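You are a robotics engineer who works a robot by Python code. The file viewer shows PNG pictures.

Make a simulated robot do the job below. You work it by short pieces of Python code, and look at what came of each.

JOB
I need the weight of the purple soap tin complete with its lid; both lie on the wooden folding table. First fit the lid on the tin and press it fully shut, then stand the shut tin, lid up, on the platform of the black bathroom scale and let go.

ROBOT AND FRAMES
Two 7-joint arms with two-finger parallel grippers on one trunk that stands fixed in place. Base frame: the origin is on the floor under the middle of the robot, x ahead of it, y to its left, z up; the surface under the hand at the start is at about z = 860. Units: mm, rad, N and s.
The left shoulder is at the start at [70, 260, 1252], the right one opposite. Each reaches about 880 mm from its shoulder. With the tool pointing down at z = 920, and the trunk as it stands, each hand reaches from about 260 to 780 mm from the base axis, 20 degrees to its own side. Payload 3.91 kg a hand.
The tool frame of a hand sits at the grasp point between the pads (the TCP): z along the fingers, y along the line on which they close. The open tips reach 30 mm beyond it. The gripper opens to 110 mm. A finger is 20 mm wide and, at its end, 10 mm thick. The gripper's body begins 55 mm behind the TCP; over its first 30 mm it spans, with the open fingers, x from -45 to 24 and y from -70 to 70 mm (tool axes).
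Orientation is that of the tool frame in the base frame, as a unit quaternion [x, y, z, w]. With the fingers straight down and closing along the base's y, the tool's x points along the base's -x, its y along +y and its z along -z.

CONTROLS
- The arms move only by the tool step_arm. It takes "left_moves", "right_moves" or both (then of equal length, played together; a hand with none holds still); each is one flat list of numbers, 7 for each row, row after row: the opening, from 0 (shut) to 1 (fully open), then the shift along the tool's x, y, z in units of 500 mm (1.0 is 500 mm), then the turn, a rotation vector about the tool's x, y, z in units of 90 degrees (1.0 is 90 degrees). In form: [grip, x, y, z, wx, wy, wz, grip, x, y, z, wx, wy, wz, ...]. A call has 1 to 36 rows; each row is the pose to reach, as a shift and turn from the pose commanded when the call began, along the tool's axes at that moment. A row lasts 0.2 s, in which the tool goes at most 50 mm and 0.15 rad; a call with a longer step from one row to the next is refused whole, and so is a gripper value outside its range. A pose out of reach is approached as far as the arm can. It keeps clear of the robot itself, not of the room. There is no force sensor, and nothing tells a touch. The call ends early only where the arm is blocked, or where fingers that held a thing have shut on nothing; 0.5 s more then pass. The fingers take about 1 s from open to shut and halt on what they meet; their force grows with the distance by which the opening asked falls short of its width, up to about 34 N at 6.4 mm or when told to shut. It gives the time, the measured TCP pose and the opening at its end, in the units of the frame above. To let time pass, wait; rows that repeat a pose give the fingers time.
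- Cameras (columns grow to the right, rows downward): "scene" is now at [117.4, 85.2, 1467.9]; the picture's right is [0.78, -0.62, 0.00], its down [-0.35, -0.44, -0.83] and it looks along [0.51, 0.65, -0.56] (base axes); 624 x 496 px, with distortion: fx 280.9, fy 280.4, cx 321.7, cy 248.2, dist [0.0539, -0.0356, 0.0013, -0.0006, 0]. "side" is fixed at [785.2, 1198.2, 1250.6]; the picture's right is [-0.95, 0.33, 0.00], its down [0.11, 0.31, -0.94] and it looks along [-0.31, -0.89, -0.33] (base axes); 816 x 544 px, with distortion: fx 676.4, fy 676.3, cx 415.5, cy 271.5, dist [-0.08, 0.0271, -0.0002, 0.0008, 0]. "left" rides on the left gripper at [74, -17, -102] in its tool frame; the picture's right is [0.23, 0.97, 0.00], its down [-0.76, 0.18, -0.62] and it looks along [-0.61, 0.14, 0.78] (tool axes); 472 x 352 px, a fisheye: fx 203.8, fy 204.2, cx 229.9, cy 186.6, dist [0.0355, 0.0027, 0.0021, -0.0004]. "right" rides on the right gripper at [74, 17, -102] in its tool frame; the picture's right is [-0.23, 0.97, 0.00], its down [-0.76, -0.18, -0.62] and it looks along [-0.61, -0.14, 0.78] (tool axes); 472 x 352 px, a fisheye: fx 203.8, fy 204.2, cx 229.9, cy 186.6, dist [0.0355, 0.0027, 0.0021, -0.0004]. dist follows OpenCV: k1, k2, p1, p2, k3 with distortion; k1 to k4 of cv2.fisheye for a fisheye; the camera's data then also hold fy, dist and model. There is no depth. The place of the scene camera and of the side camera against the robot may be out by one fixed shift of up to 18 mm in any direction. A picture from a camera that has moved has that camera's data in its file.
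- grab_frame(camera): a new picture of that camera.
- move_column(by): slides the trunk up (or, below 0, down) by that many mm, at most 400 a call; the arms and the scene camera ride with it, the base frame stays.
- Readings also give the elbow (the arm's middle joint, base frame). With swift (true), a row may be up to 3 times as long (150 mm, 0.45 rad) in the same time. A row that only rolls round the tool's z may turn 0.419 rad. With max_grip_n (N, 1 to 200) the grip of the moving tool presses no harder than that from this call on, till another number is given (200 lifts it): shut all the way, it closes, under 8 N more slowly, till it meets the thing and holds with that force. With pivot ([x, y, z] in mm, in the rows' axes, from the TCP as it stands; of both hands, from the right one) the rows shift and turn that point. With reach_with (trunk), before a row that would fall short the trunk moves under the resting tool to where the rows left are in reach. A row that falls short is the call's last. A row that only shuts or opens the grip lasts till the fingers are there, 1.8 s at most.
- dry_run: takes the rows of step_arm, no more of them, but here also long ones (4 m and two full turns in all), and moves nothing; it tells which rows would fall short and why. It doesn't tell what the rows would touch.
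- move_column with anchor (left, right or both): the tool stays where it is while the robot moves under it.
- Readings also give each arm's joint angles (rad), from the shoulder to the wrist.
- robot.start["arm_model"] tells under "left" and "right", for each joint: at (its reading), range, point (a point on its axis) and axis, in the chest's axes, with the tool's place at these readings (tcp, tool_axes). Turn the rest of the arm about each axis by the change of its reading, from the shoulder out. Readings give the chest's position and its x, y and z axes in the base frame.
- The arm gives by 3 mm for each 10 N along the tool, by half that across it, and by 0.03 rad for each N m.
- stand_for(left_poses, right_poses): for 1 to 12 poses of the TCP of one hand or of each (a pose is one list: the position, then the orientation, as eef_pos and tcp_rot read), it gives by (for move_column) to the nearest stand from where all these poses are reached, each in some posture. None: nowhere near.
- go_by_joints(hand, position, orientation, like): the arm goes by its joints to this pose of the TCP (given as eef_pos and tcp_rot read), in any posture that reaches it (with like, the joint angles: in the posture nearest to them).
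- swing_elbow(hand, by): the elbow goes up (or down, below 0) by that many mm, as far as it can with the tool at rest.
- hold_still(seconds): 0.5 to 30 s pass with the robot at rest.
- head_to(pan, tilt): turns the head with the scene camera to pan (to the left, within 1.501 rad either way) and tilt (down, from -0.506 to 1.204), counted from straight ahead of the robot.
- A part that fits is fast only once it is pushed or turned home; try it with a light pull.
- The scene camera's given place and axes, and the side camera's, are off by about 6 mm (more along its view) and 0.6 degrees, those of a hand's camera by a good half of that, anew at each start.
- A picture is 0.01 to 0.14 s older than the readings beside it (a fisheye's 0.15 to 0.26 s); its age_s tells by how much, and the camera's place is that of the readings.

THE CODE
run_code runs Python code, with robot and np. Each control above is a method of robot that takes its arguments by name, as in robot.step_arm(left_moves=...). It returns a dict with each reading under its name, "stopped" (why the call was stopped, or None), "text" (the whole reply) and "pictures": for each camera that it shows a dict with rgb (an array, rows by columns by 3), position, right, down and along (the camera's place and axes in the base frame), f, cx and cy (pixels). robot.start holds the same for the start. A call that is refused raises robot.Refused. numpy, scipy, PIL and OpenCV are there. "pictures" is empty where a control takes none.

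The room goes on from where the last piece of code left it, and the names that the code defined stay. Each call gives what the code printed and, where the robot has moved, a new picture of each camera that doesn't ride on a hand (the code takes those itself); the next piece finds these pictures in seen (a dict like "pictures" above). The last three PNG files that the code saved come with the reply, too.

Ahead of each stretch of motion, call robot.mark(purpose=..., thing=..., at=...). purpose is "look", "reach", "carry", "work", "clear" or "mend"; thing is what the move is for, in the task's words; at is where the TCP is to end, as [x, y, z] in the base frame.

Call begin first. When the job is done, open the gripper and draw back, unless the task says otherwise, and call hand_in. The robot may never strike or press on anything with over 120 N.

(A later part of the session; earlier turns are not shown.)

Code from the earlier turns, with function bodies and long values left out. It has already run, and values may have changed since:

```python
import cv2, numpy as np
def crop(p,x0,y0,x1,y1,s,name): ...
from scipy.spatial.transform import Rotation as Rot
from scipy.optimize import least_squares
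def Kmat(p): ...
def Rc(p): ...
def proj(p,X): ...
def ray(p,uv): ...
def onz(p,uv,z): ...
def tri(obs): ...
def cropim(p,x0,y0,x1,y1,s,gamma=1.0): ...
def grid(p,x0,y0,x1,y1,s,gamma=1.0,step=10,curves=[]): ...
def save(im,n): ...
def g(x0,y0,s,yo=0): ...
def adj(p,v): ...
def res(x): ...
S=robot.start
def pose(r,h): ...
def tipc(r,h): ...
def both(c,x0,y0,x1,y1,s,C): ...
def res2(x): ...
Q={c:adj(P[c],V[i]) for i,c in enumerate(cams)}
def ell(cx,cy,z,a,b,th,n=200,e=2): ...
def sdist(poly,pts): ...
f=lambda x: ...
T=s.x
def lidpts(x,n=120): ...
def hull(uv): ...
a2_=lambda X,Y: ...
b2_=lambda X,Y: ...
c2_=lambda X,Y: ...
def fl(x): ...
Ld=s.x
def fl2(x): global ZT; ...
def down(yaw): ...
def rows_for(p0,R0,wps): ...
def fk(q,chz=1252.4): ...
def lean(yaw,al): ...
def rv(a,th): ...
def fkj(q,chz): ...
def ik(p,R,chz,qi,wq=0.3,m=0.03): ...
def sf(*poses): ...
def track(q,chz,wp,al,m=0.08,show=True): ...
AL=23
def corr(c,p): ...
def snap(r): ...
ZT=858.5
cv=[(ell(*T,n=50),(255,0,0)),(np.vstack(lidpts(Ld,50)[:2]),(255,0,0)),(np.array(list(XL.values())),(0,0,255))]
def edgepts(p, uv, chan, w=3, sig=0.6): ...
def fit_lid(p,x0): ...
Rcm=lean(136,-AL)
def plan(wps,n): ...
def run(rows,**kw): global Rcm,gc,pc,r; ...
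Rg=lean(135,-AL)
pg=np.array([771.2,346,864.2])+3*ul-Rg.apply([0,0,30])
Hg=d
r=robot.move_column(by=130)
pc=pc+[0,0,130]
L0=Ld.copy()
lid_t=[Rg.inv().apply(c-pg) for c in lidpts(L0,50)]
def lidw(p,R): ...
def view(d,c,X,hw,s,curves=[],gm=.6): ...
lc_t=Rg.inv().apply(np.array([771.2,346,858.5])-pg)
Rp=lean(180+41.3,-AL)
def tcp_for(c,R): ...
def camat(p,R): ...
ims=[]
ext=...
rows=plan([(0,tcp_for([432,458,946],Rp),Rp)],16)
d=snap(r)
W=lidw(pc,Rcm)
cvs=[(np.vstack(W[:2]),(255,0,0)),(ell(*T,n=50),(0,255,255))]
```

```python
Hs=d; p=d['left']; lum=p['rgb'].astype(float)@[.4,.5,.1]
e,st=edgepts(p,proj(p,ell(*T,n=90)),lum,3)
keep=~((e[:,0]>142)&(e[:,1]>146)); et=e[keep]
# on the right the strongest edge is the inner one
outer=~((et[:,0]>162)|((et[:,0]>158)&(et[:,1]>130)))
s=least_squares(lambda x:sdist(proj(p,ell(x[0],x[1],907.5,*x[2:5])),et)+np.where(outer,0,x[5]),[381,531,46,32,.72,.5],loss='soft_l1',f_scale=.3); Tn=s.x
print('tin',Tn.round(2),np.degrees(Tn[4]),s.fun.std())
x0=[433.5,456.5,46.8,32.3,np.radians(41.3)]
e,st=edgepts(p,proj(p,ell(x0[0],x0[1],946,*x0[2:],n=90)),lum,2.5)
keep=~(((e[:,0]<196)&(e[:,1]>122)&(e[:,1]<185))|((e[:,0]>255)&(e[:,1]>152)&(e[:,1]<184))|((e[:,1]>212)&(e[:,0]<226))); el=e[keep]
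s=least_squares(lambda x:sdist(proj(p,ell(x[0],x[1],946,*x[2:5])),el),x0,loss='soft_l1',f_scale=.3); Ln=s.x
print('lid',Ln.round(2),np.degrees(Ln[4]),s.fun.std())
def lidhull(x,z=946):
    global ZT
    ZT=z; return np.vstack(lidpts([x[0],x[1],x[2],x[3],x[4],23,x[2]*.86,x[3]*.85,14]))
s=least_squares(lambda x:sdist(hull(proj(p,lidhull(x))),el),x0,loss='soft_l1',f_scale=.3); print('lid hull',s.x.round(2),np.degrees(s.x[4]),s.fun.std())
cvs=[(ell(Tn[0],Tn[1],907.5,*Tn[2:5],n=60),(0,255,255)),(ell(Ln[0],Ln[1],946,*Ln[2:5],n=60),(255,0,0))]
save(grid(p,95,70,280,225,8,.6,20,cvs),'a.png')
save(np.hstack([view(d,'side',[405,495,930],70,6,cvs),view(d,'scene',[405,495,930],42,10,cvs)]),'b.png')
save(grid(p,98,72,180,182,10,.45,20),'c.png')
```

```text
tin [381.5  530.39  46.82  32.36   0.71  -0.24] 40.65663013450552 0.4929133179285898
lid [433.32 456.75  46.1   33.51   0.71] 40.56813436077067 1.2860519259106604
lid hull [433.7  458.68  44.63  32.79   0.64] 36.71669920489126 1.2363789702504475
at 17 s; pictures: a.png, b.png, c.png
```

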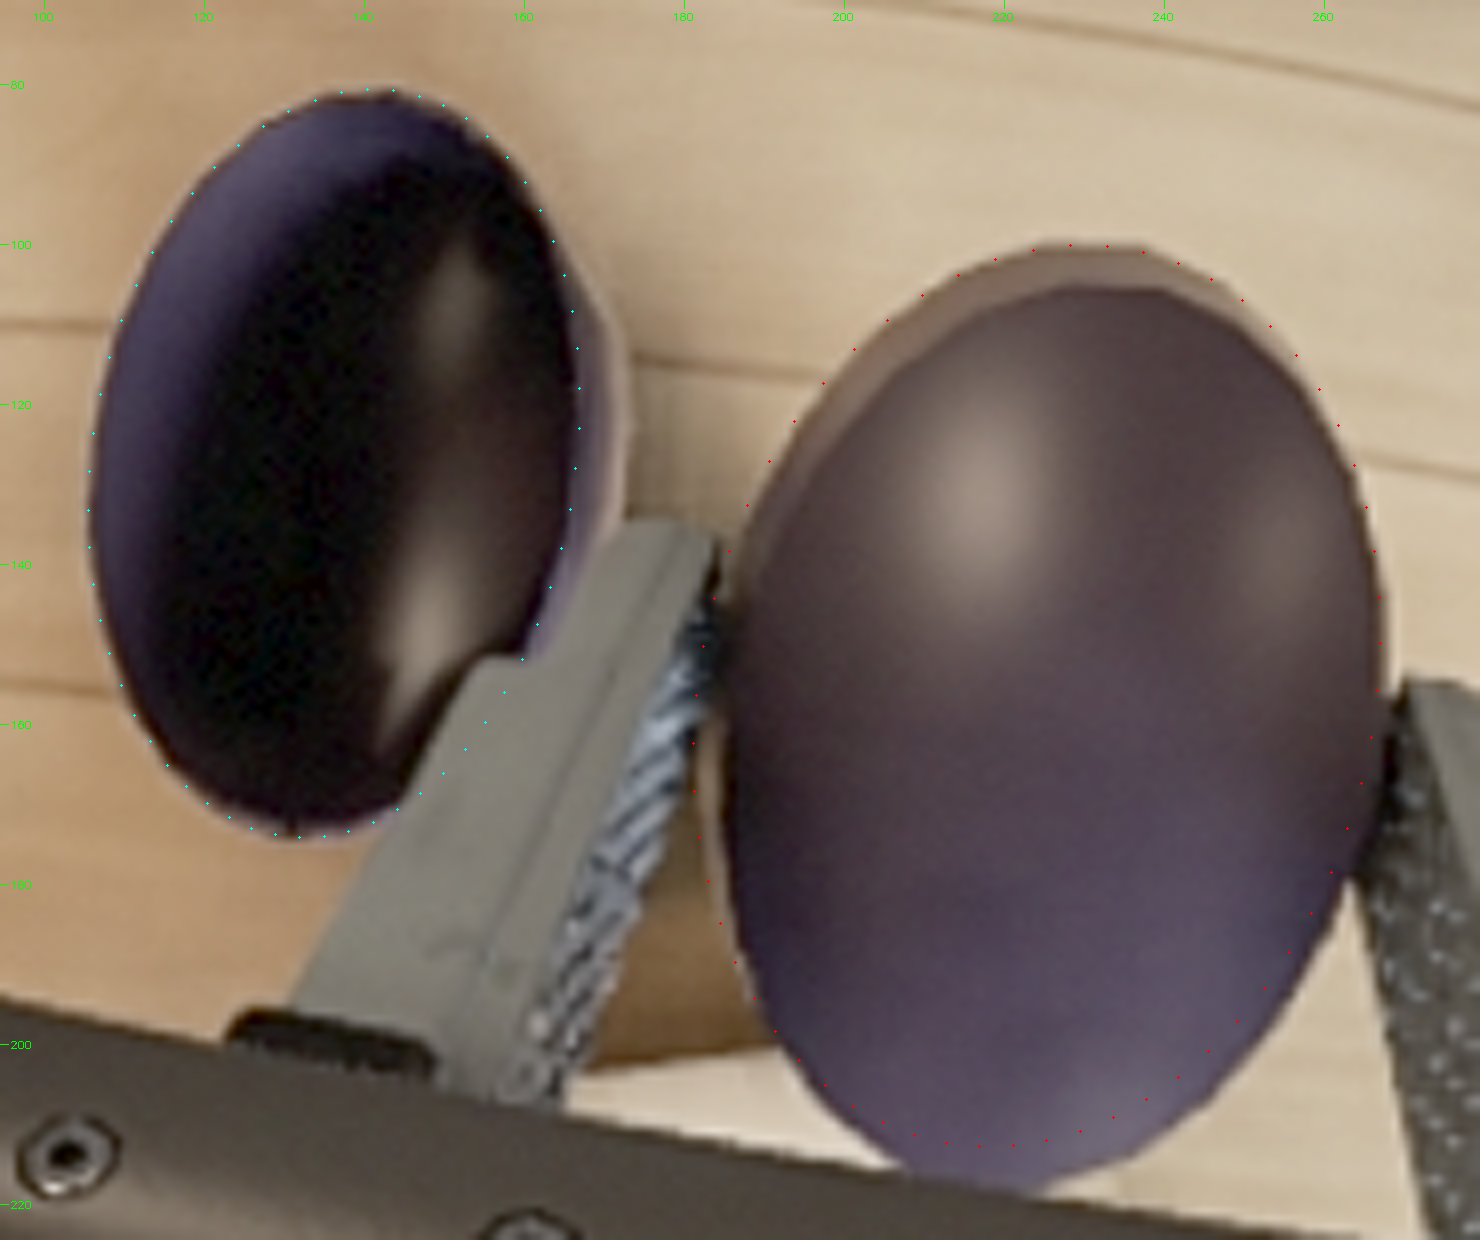

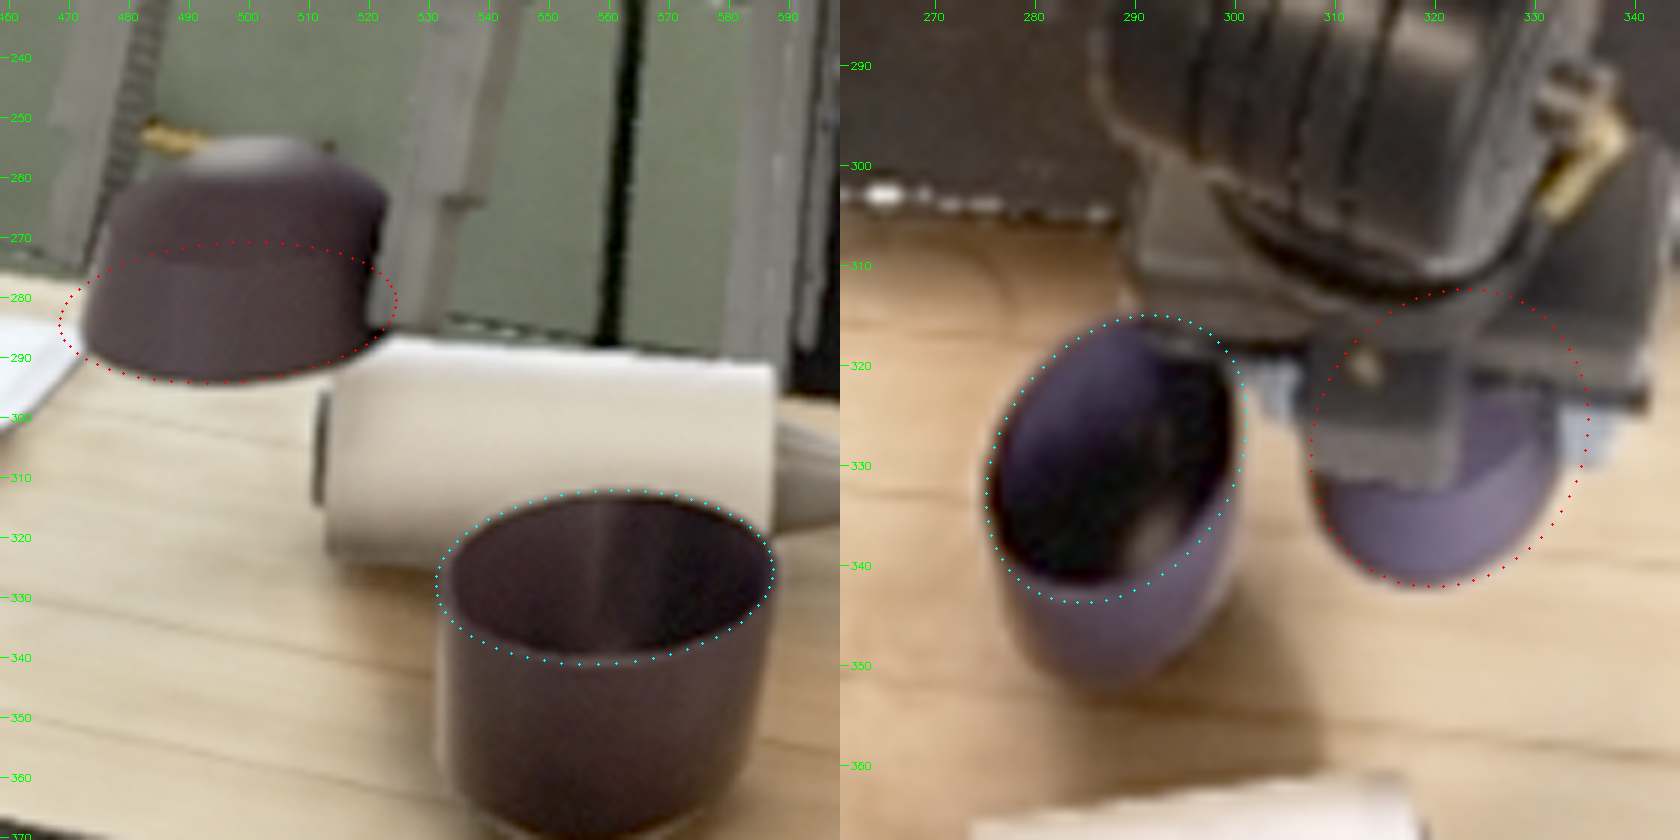

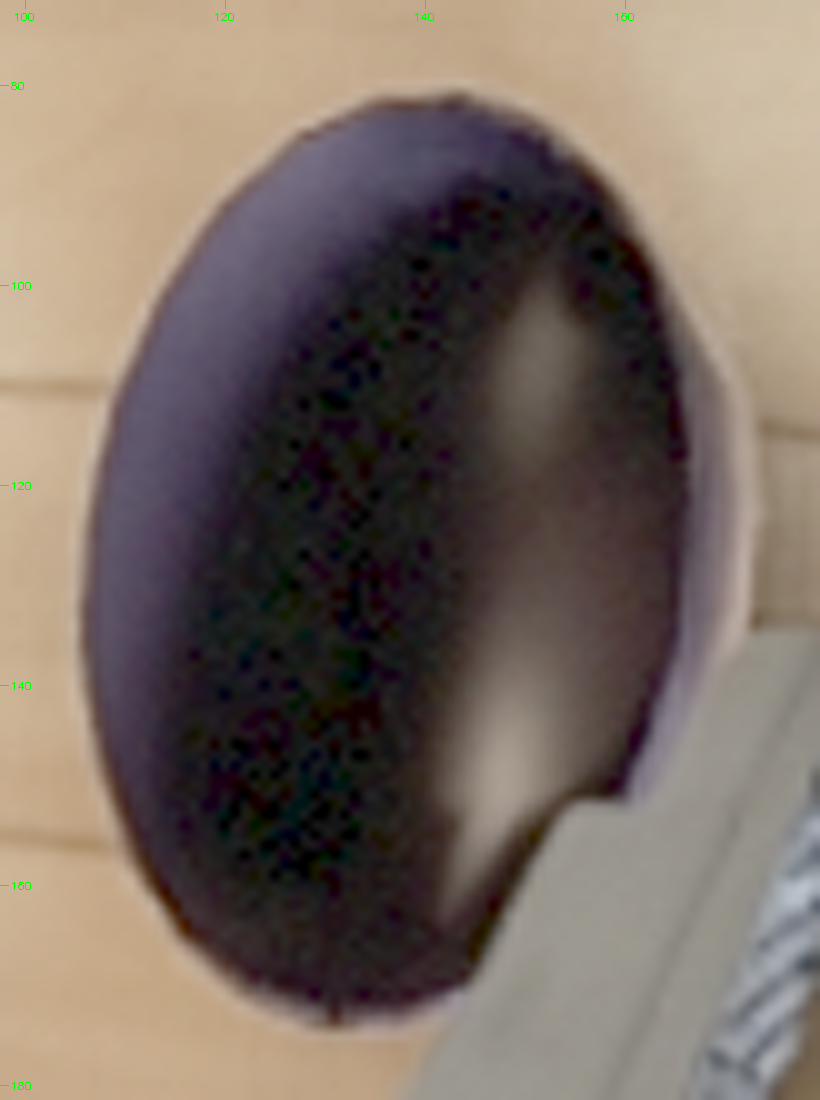

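```python
k_=g(95,70,8); ks=g(*(proj(d['side'],[405,495,930])[0].astype(int)-70),6); kc0=proj(d['scene'],[405,495,930])[0].astype(int)-42; kc=lambda X,Y:g(*kc0,10)(X-840,Y)
out_=np.array([k_(*q) for q in [(1090,240),(1010,255),(900,305),(800,425),(1190,268),(1290,345),(1350,450),(1385,600),(800,1065),(870,1148),(1090,1170),(1200,1100),(1290,985)]])
sh_=np.array([k_(*q) for q in [(1120,285),(1000,310),(900,380),(820,465),(760,570),(727,760),(745,940),(1230,315)]])
so=np.array([ks(*q) for q in [(83,340),(120,370),(200,385),(290,373),(360,348),(110,215),(150,172),(265,137),(350,165),(387,197)]])
co=np.array([kc(*q) for q in [(1310,490),(1340,555),(1410,590),(1490,565),(1545,500),(1567,440)]])
def lidw2(x):
    global ZT
    cx,cy,th,a,b,h,a2,b2,hd,z,rx,ry=x; ZT=0
    M=Rot.from_euler('z',th)*Rot.from_rotvec([rx,ry,0])
    return [M.apply(c)+[cx,cy,z] for c in lidpts([0,0,a,b,0,h,a2,b2,hd])]
pri=np.array([432,458,.72,46.8,32.4,23,40,27,14,946,0,0]); 
def fj(x,sig,wh,wf):
    L=lidw2(x); A=np.vstack(L)
    return np.r_[wh*sdist(hull(proj(p,A)),out_)/.4,wh*sdist(proj(p,L[1]),sh_)/.5,wf*sdist(hull(proj(d['side'],A)),so)/.4,wf*sdist(hull(proj(d['scene'],A)),co)/.5,(x-pri)/sig]
for wh,wf,sig in ((1,0,[50,50,1,.3,.3,1,1,1,1,.3,.005,.01]),(0,1,[50,50,.02,.1,.1,1,1,1,1,1,.01,.01]),(1,1,[50,50,1,.3,.3,1,1,1,1,2,.05,.05])):
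    s=least_squares(fj,pri,args=(np.array(sig),wh,wf)); print(s.x.round(2),np.degrees(s.x[[2,10,11]]).round(1),round(s.cost,1))
print(camat(pc,Rcm)['position']-p['position'])
```

```text
[433.24 456.61   0.71  46.71  32.77  23.21  39.76  27.52  14.   946.06   0.    -0.  ] [40.5  0.  -0.1] 12.0
[430.81 458.71   0.72  46.81  32.36  22.43  39.56  27.23  13.66 946.51   0.     0.  ] [41.4  0.2  0. ] 4.3
[432.85 456.21   0.72  47.    32.84  21.86  39.9   26.77  12.77 947.27  -0.05   0.01] [41.5 -2.7  0.5] 72.0
[-0.56644162  0.26962193  0.51405426]
at 17 s; pictures: none, as the robot has not moved
```

```python
ct=np.array([432-50.8,458+73.3])
rows=plan([(0,tcp_for([392,516,932],Rp),Rp),(0,tcp_for([*ct,914],Rp),Rp)],8)
robot.mark(purpose='carry',thing='lid of the purple soap tin',at=[float(x) for x in tcp_for([*ct,908],Rp)])
run(rows); d=snap(r); d['cmd']=(pc.copy(),Rcm)
W=lidw(pc,Rcm); cvs=[(np.vstack(W[:2]),(255,0,0)),(ell(*T,n=50),(0,255,255))]
save(grid(d['left'],140,70,320,240,5,.6,20),'a.png')
save(np.hstack([view(d,'side',[*ct,908],50,8),view(d,'side',[*ct,908],50,8,cvs)]),'b.png')
save(np.hstack([view(d,'scene',[*ct,908],30,12),view(d,'scene',[*ct,908],30,12,cvs)]),'c.png')
```

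```text
stopped None | cmd [374.6 525.5 947.3] meas-cmd [-1.4  0.6 -1.4] rot [-0.07 -0.2  -0.1 ] gap 63.6 q [1.676, 1.415, -2.1, 2.196, -1.148, -0.632, -0.141] chest [0.3, -0.5, 1291.7] t 18.9
at 19 s; pictures: scene, side, a.png, b.png, c.png
```

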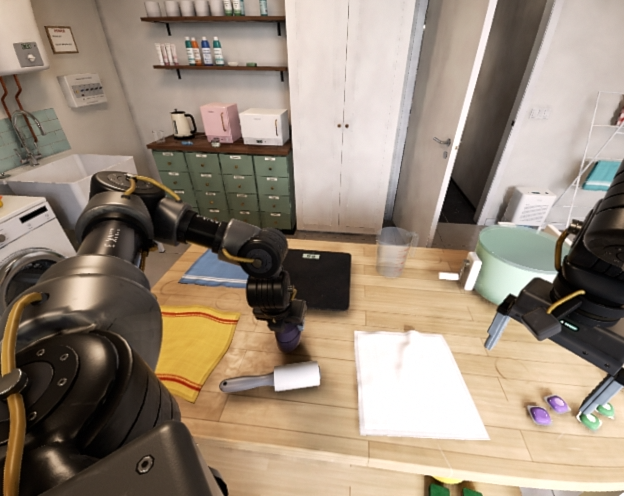

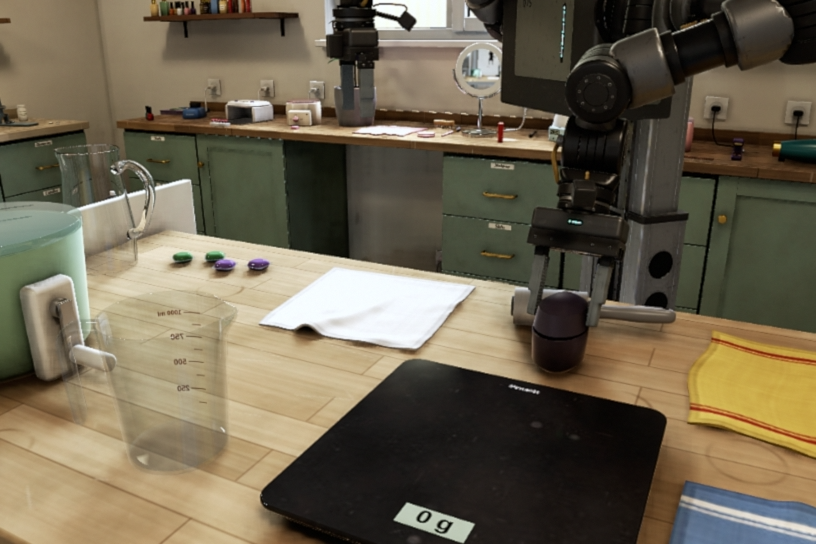

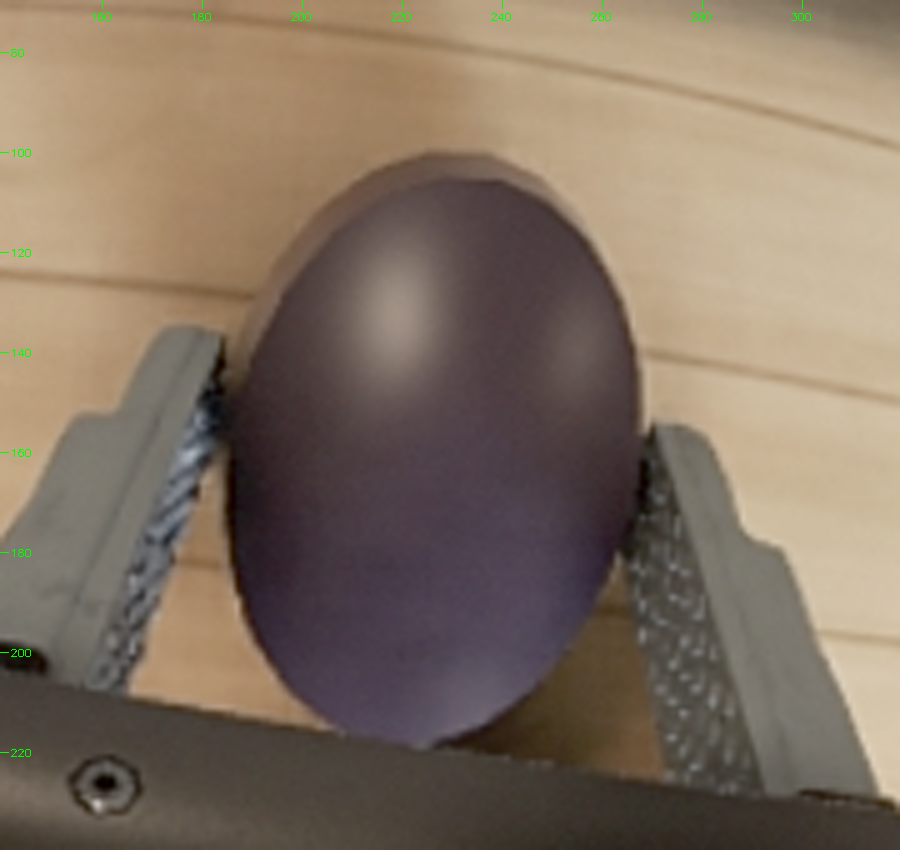

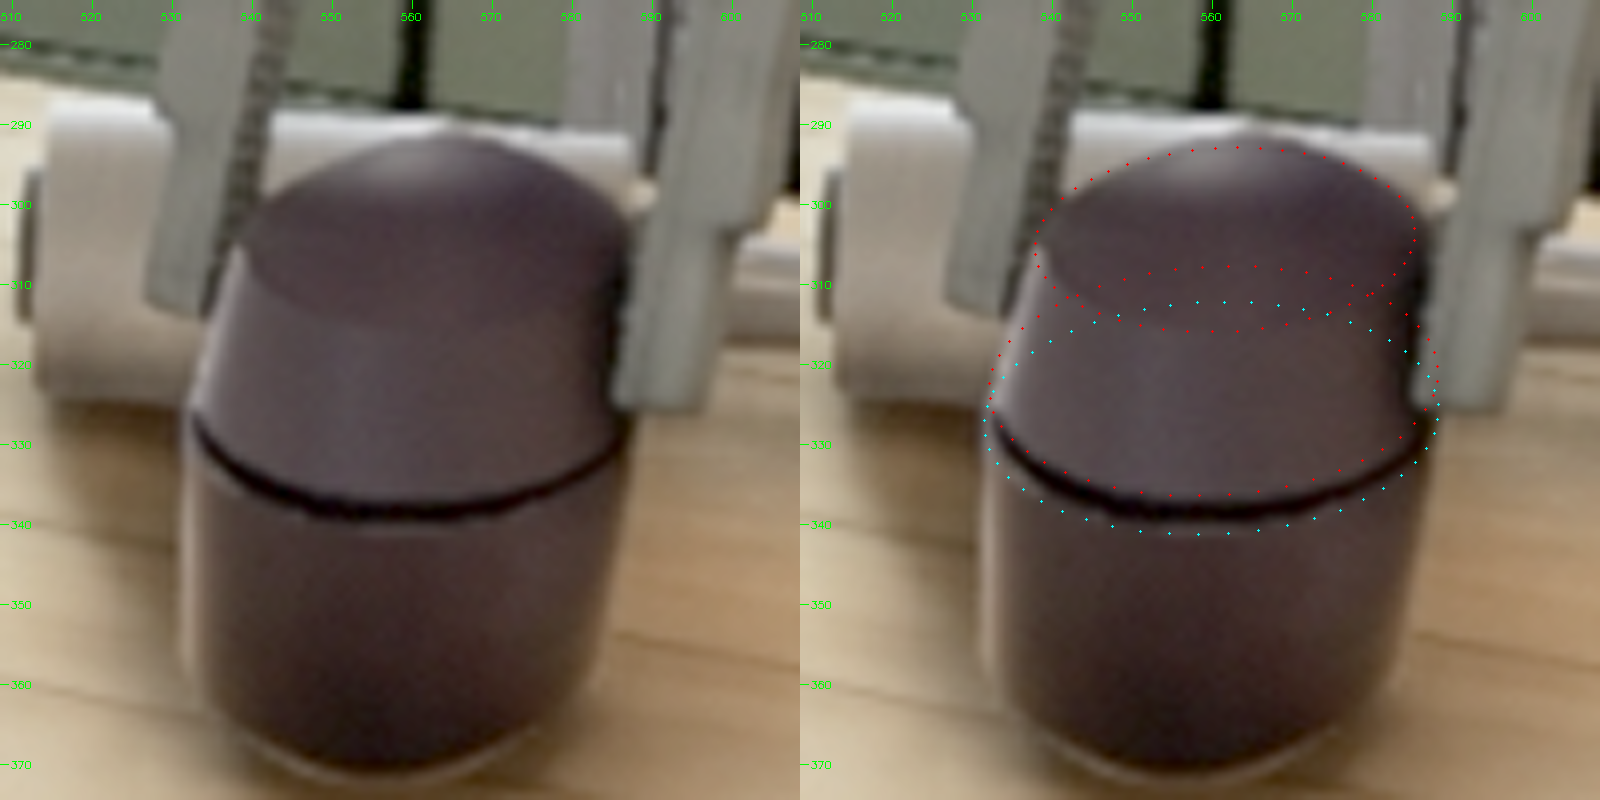

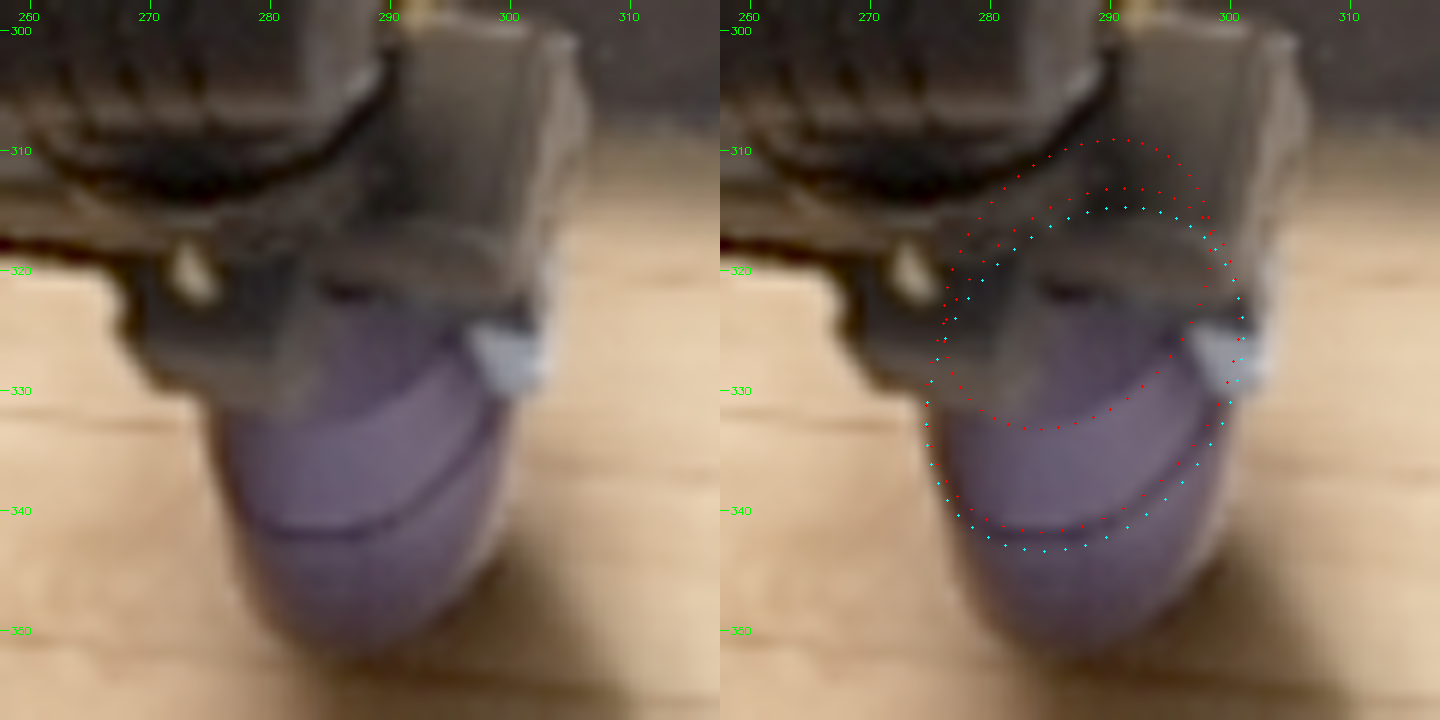

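```python
Hh=d
ct2=ct+[0.6,-0.6]; uf=np.array([np.cos(np.radians(41.3)),np.sin(np.radians(41.3))])
def pressrow(z): return (0,tcp_for([*(ct2+uf*0.17*max(0,909.5-z)),z],Rp),Rp)
rows=[pressrow(z) for z in (912.5,910.8,909,907,905,903,902)]
robot.mark(purpose='work',thing='lid of the purple soap tin',at=[float(x) for x in rows[-1][1]])
run(rows); d=snap(r); d['cmd']=(pc.copy(),Rcm)
def cmp(A,B):
    save(np.hstack([grid(A['left'],140,70,320,240,4,.6,20),grid(B['left'],140,70,320,240,4,.6,20)]),'a.png')
    save(np.hstack([view(A,'side',[*ct,908],50,8),view(B,'side',[*ct,908],50,8)]),'b.png')
    save(np.hstack([view(A,'scene',[*ct,908],30,12),view(B,'scene',[*ct,908],30,12)]),'c.png')
cmp(Hh,d)
```

```text
stopped None | cmd [376.2 525.8 935.3] meas-cmd [-2.1 -0.6  7.7] rot [ 0.48 -0.38 -0.  ] gap 63.6 q [1.655, 1.401, -2.101, 2.18, -1.131, -0.644, -0.147] chest [-0.9, -3.6, 1290.2] t 20.6
at 21 s; pictures: scene, side, a.png, b.png, c.png
```

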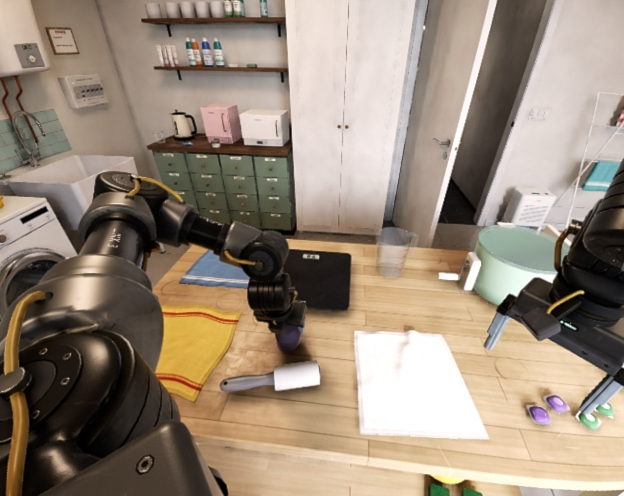

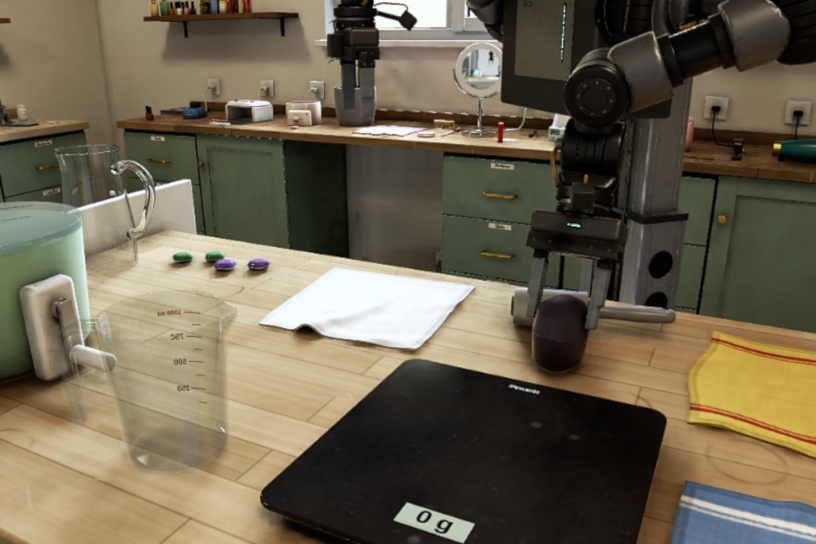

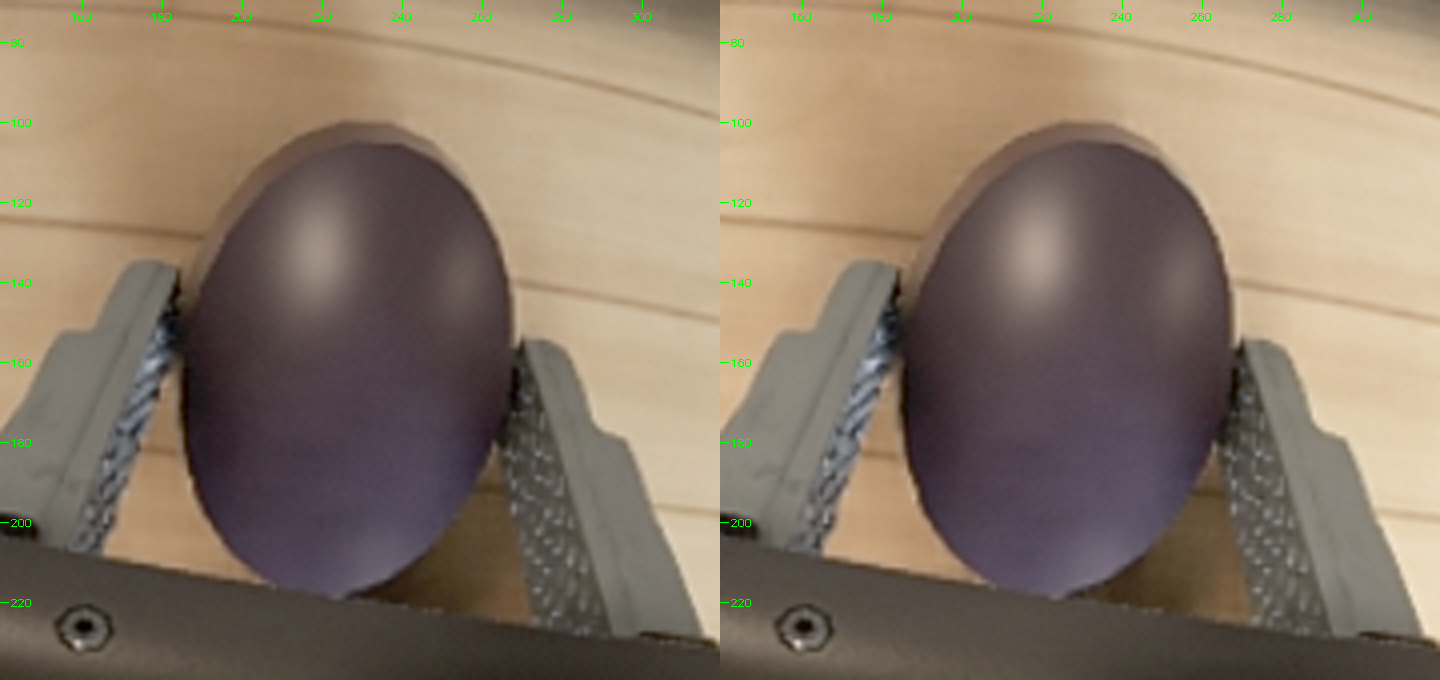

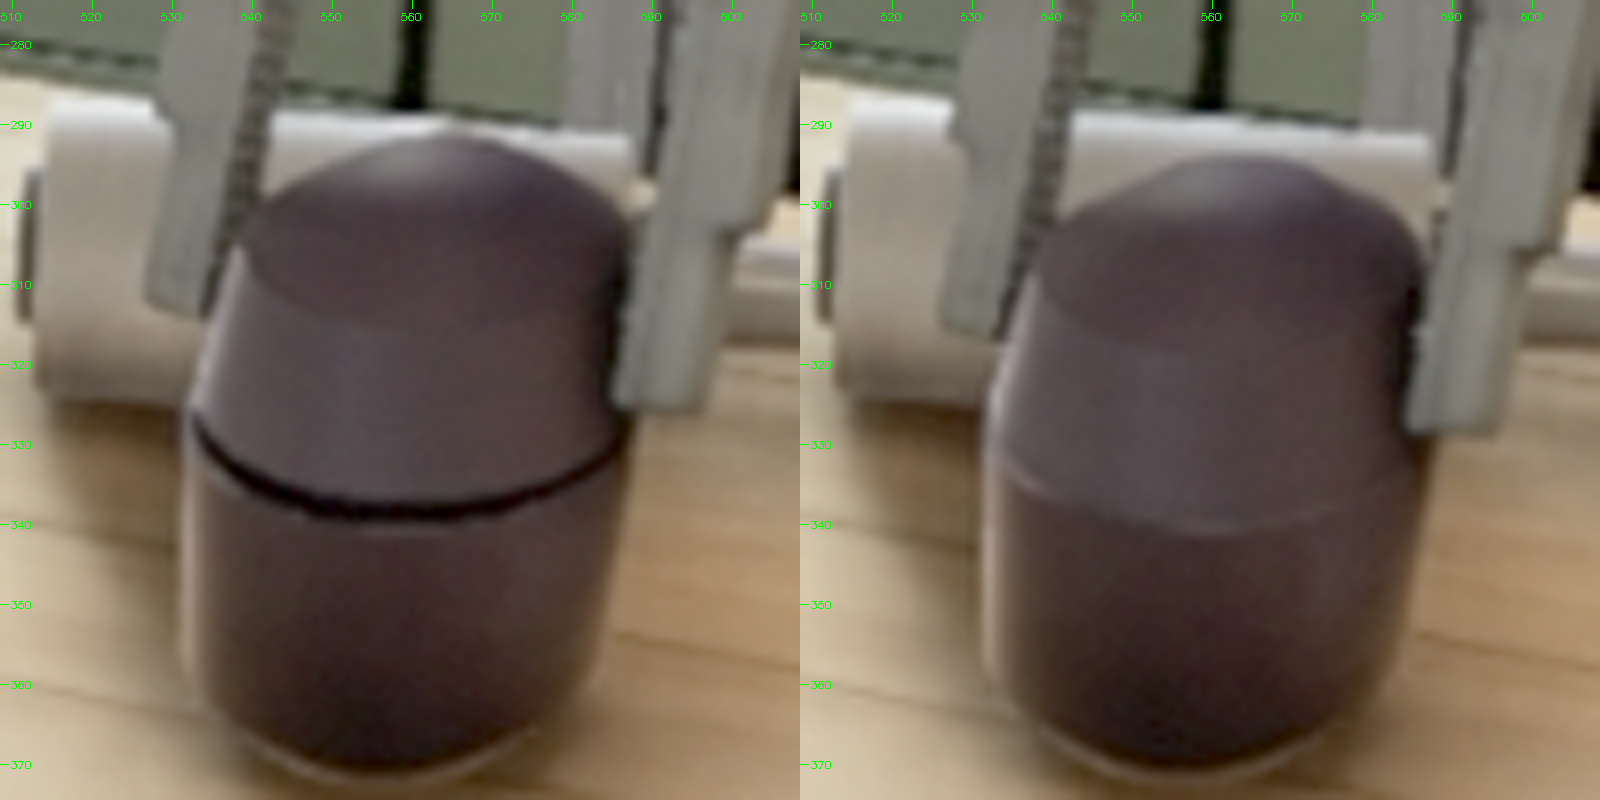

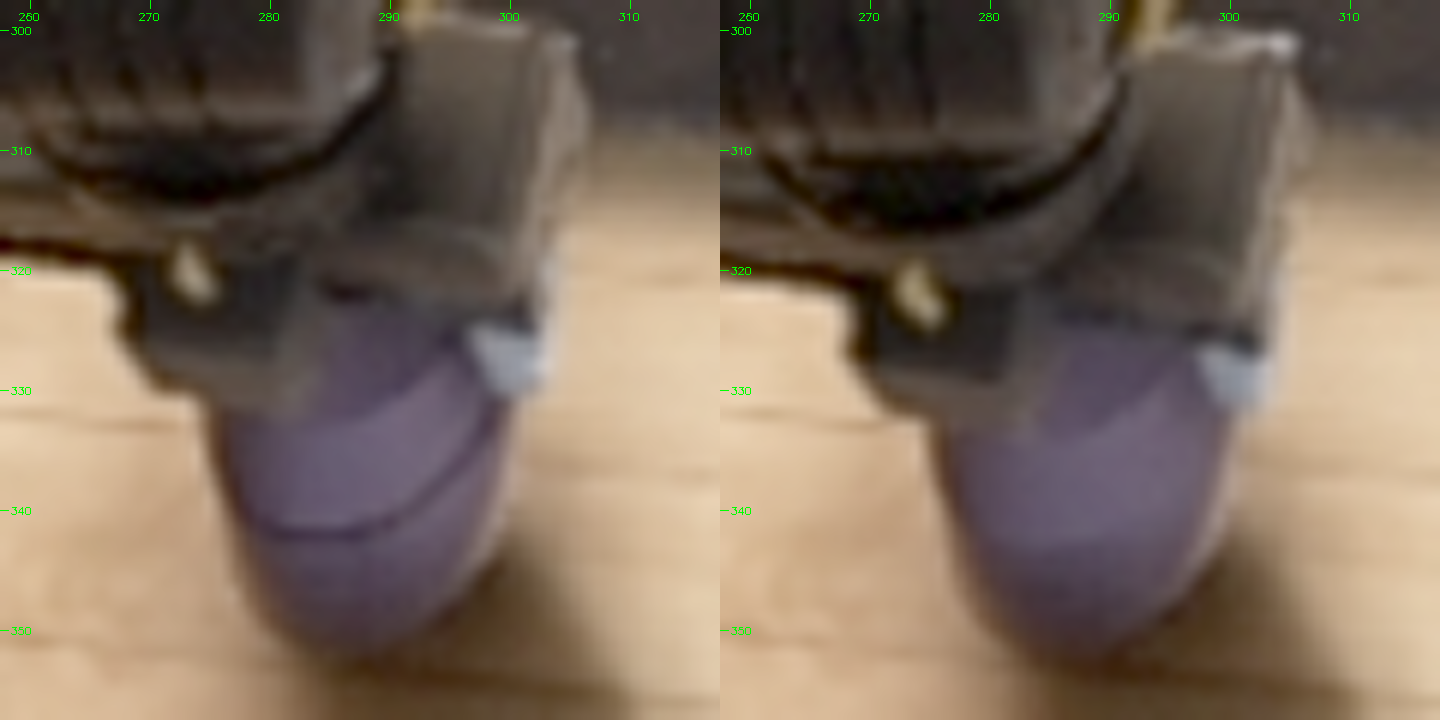

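```python
Hp=d
rows=[pressrow(z) for z in (905,909,913,917,920)]
robot.mark(purpose='work',thing='lid of the purple soap tin',at=[float(x) for x in rows[-1][1]])
run(rows); d=snap(r); d['cmd']=(pc.copy(),Rcm)
cmp(Hp,d)
```

```text
stopped None | cmd [375.2 524.9 953.3] meas-cmd [-0.7 -0.6 -1.2] rot [-0.06  0.04  0.04] gap 63.6 q [1.682, 1.414, -2.077, 2.203, -1.187, -0.613, -0.12] chest [1.3, 0.8, 1290.0] t 21.8
at 22 s; pictures: scene, side, a.png, b.png, c.png
```

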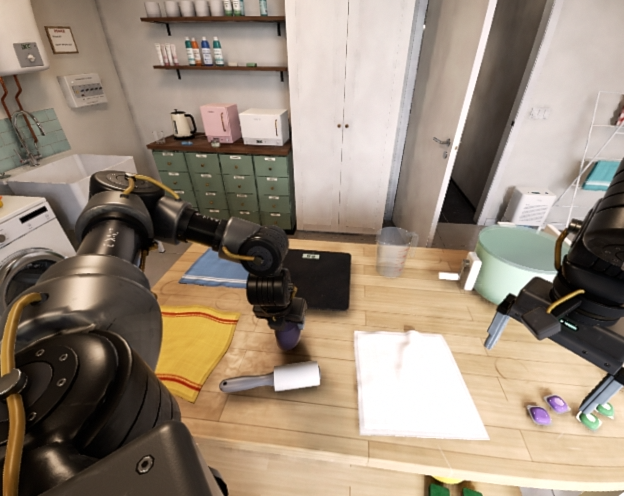

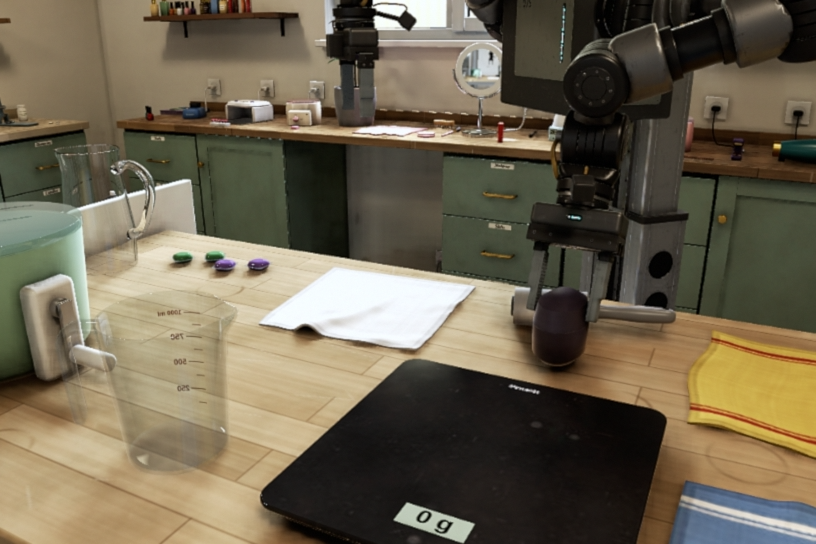

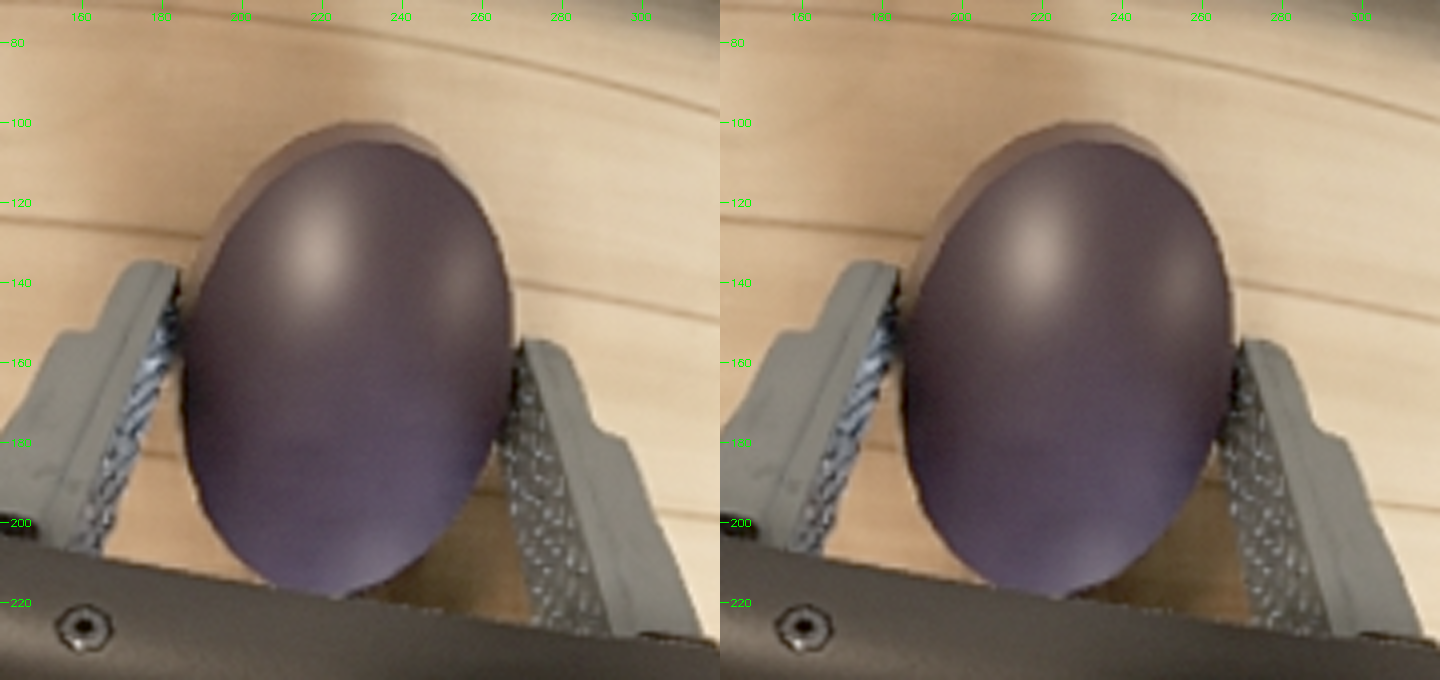

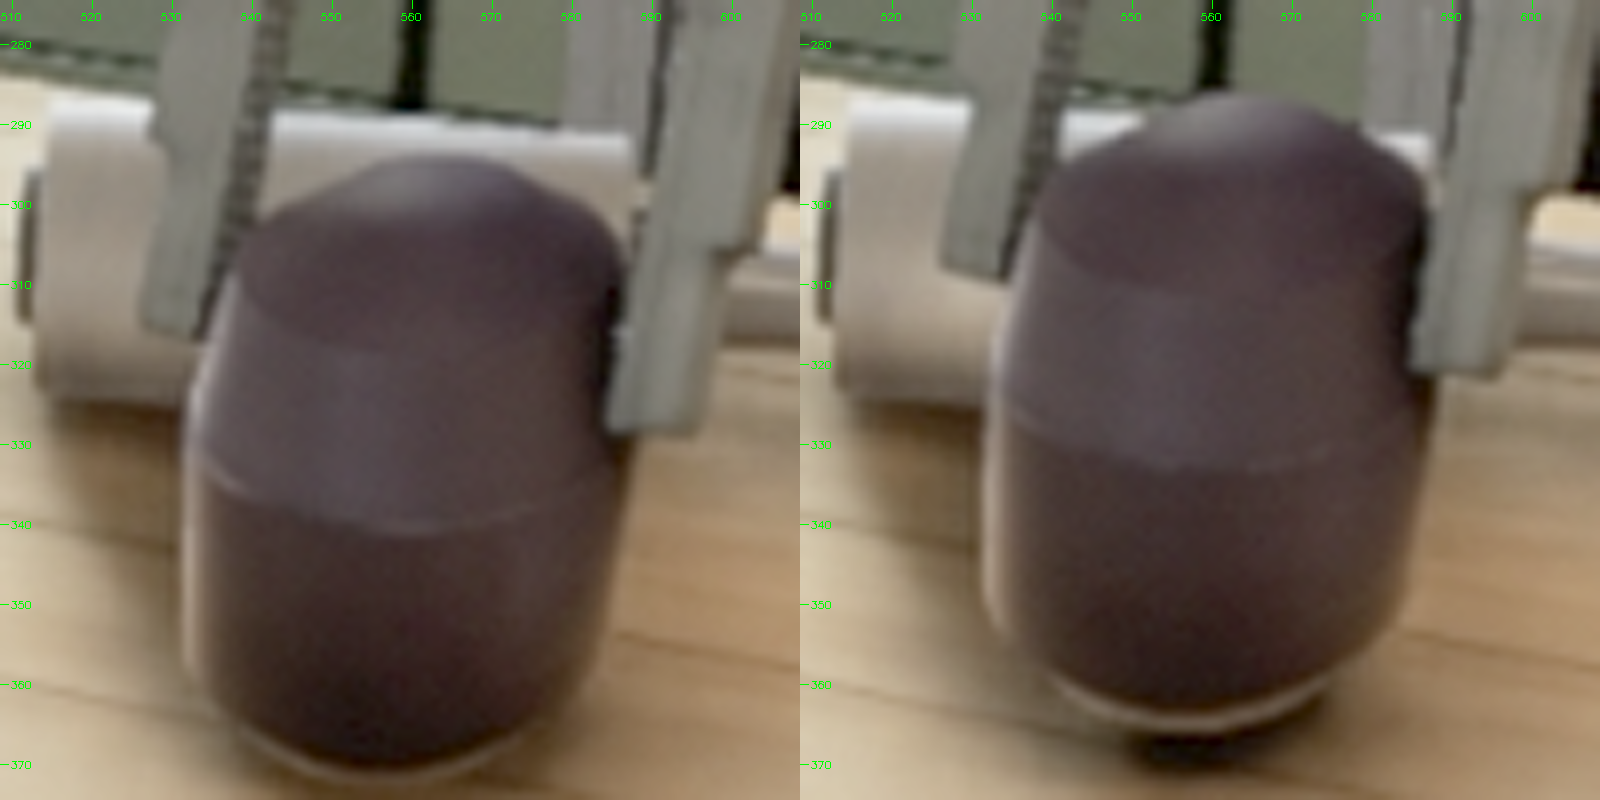

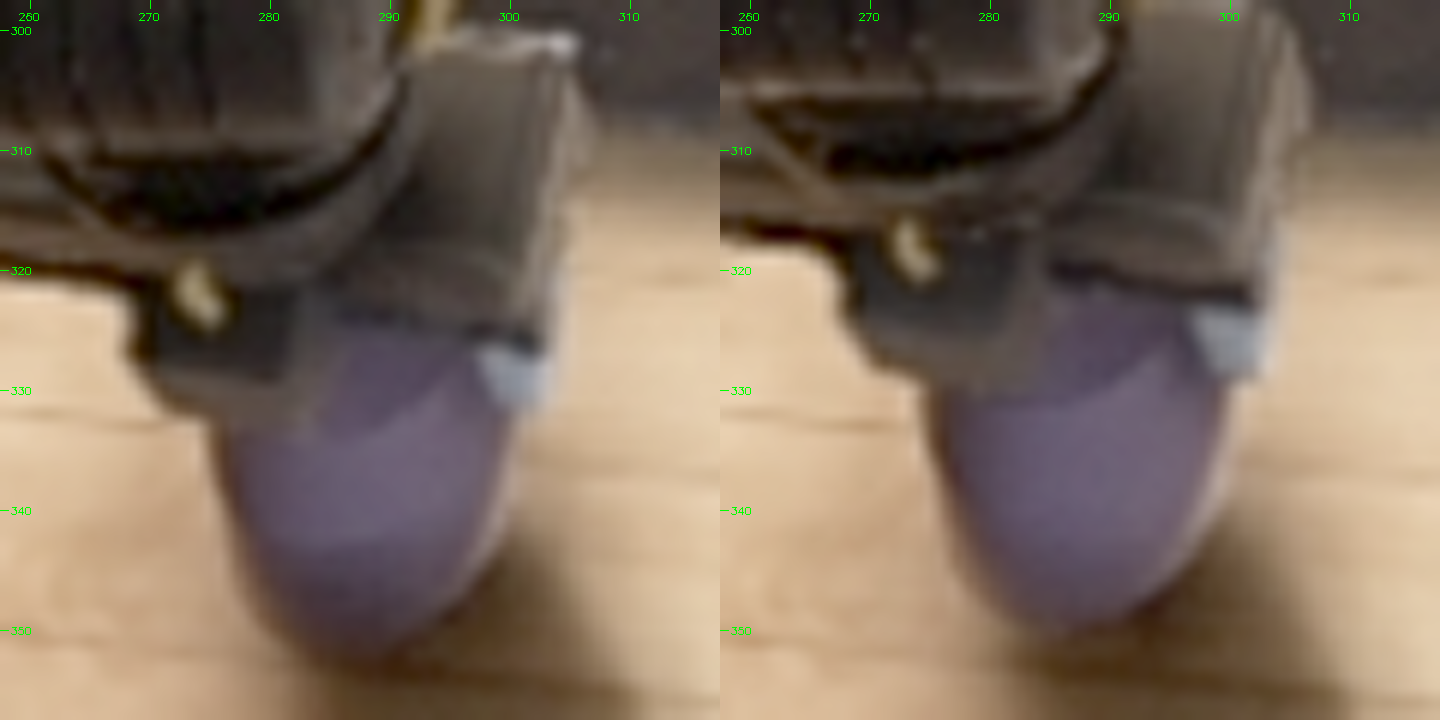

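```python
cs=np.array([562,700.]); us=(cs-ct2)/np.linalg.norm(cs-ct2)
wp=[(0,tcp_for([*c,z],Rp),Rp) for c,z in [(ct2+us*8,942),(ct2+us*45,960),(cs-us*45,958),(cs-us*8,947),(cs,937)]]
rows=plan(wp,14)+[(0,tcp_for([*cs,z],Rp),Rp) for z in (935,933.7)]
t=robot.dry_run(left_moves=rows_for(pc,Rcm,rows))['text']; print(t)
if t.startswith('every'):
    robot.mark(purpose='carry',thing='shut purple soap tin',at=[float(x) for x in rows[-1][1]])
    run(rows); d=snap(r); d['cmd']=(pc.copy(),Rcm)
    save(grid(d['side'],370,320,570,544,5,.55,20),'a.png'); save(grid(d['left'],0,0,472,352,2,.7,20),'b.png')
```

```text
every row is in reach
stopped None | cmd [555.4 694.2 967. ] meas-cmd [ 0.2 -0.2  1. ] rot [ 0.08 -0.02  0.05] gap 63.6 q [1.621, 1.126, -2.019, 1.117, -0.92, -0.084, -0.813] chest [1.0, -0.4, 1292.7] t 25.3
at 25 s; pictures: scene, side, a.png, b.png
```

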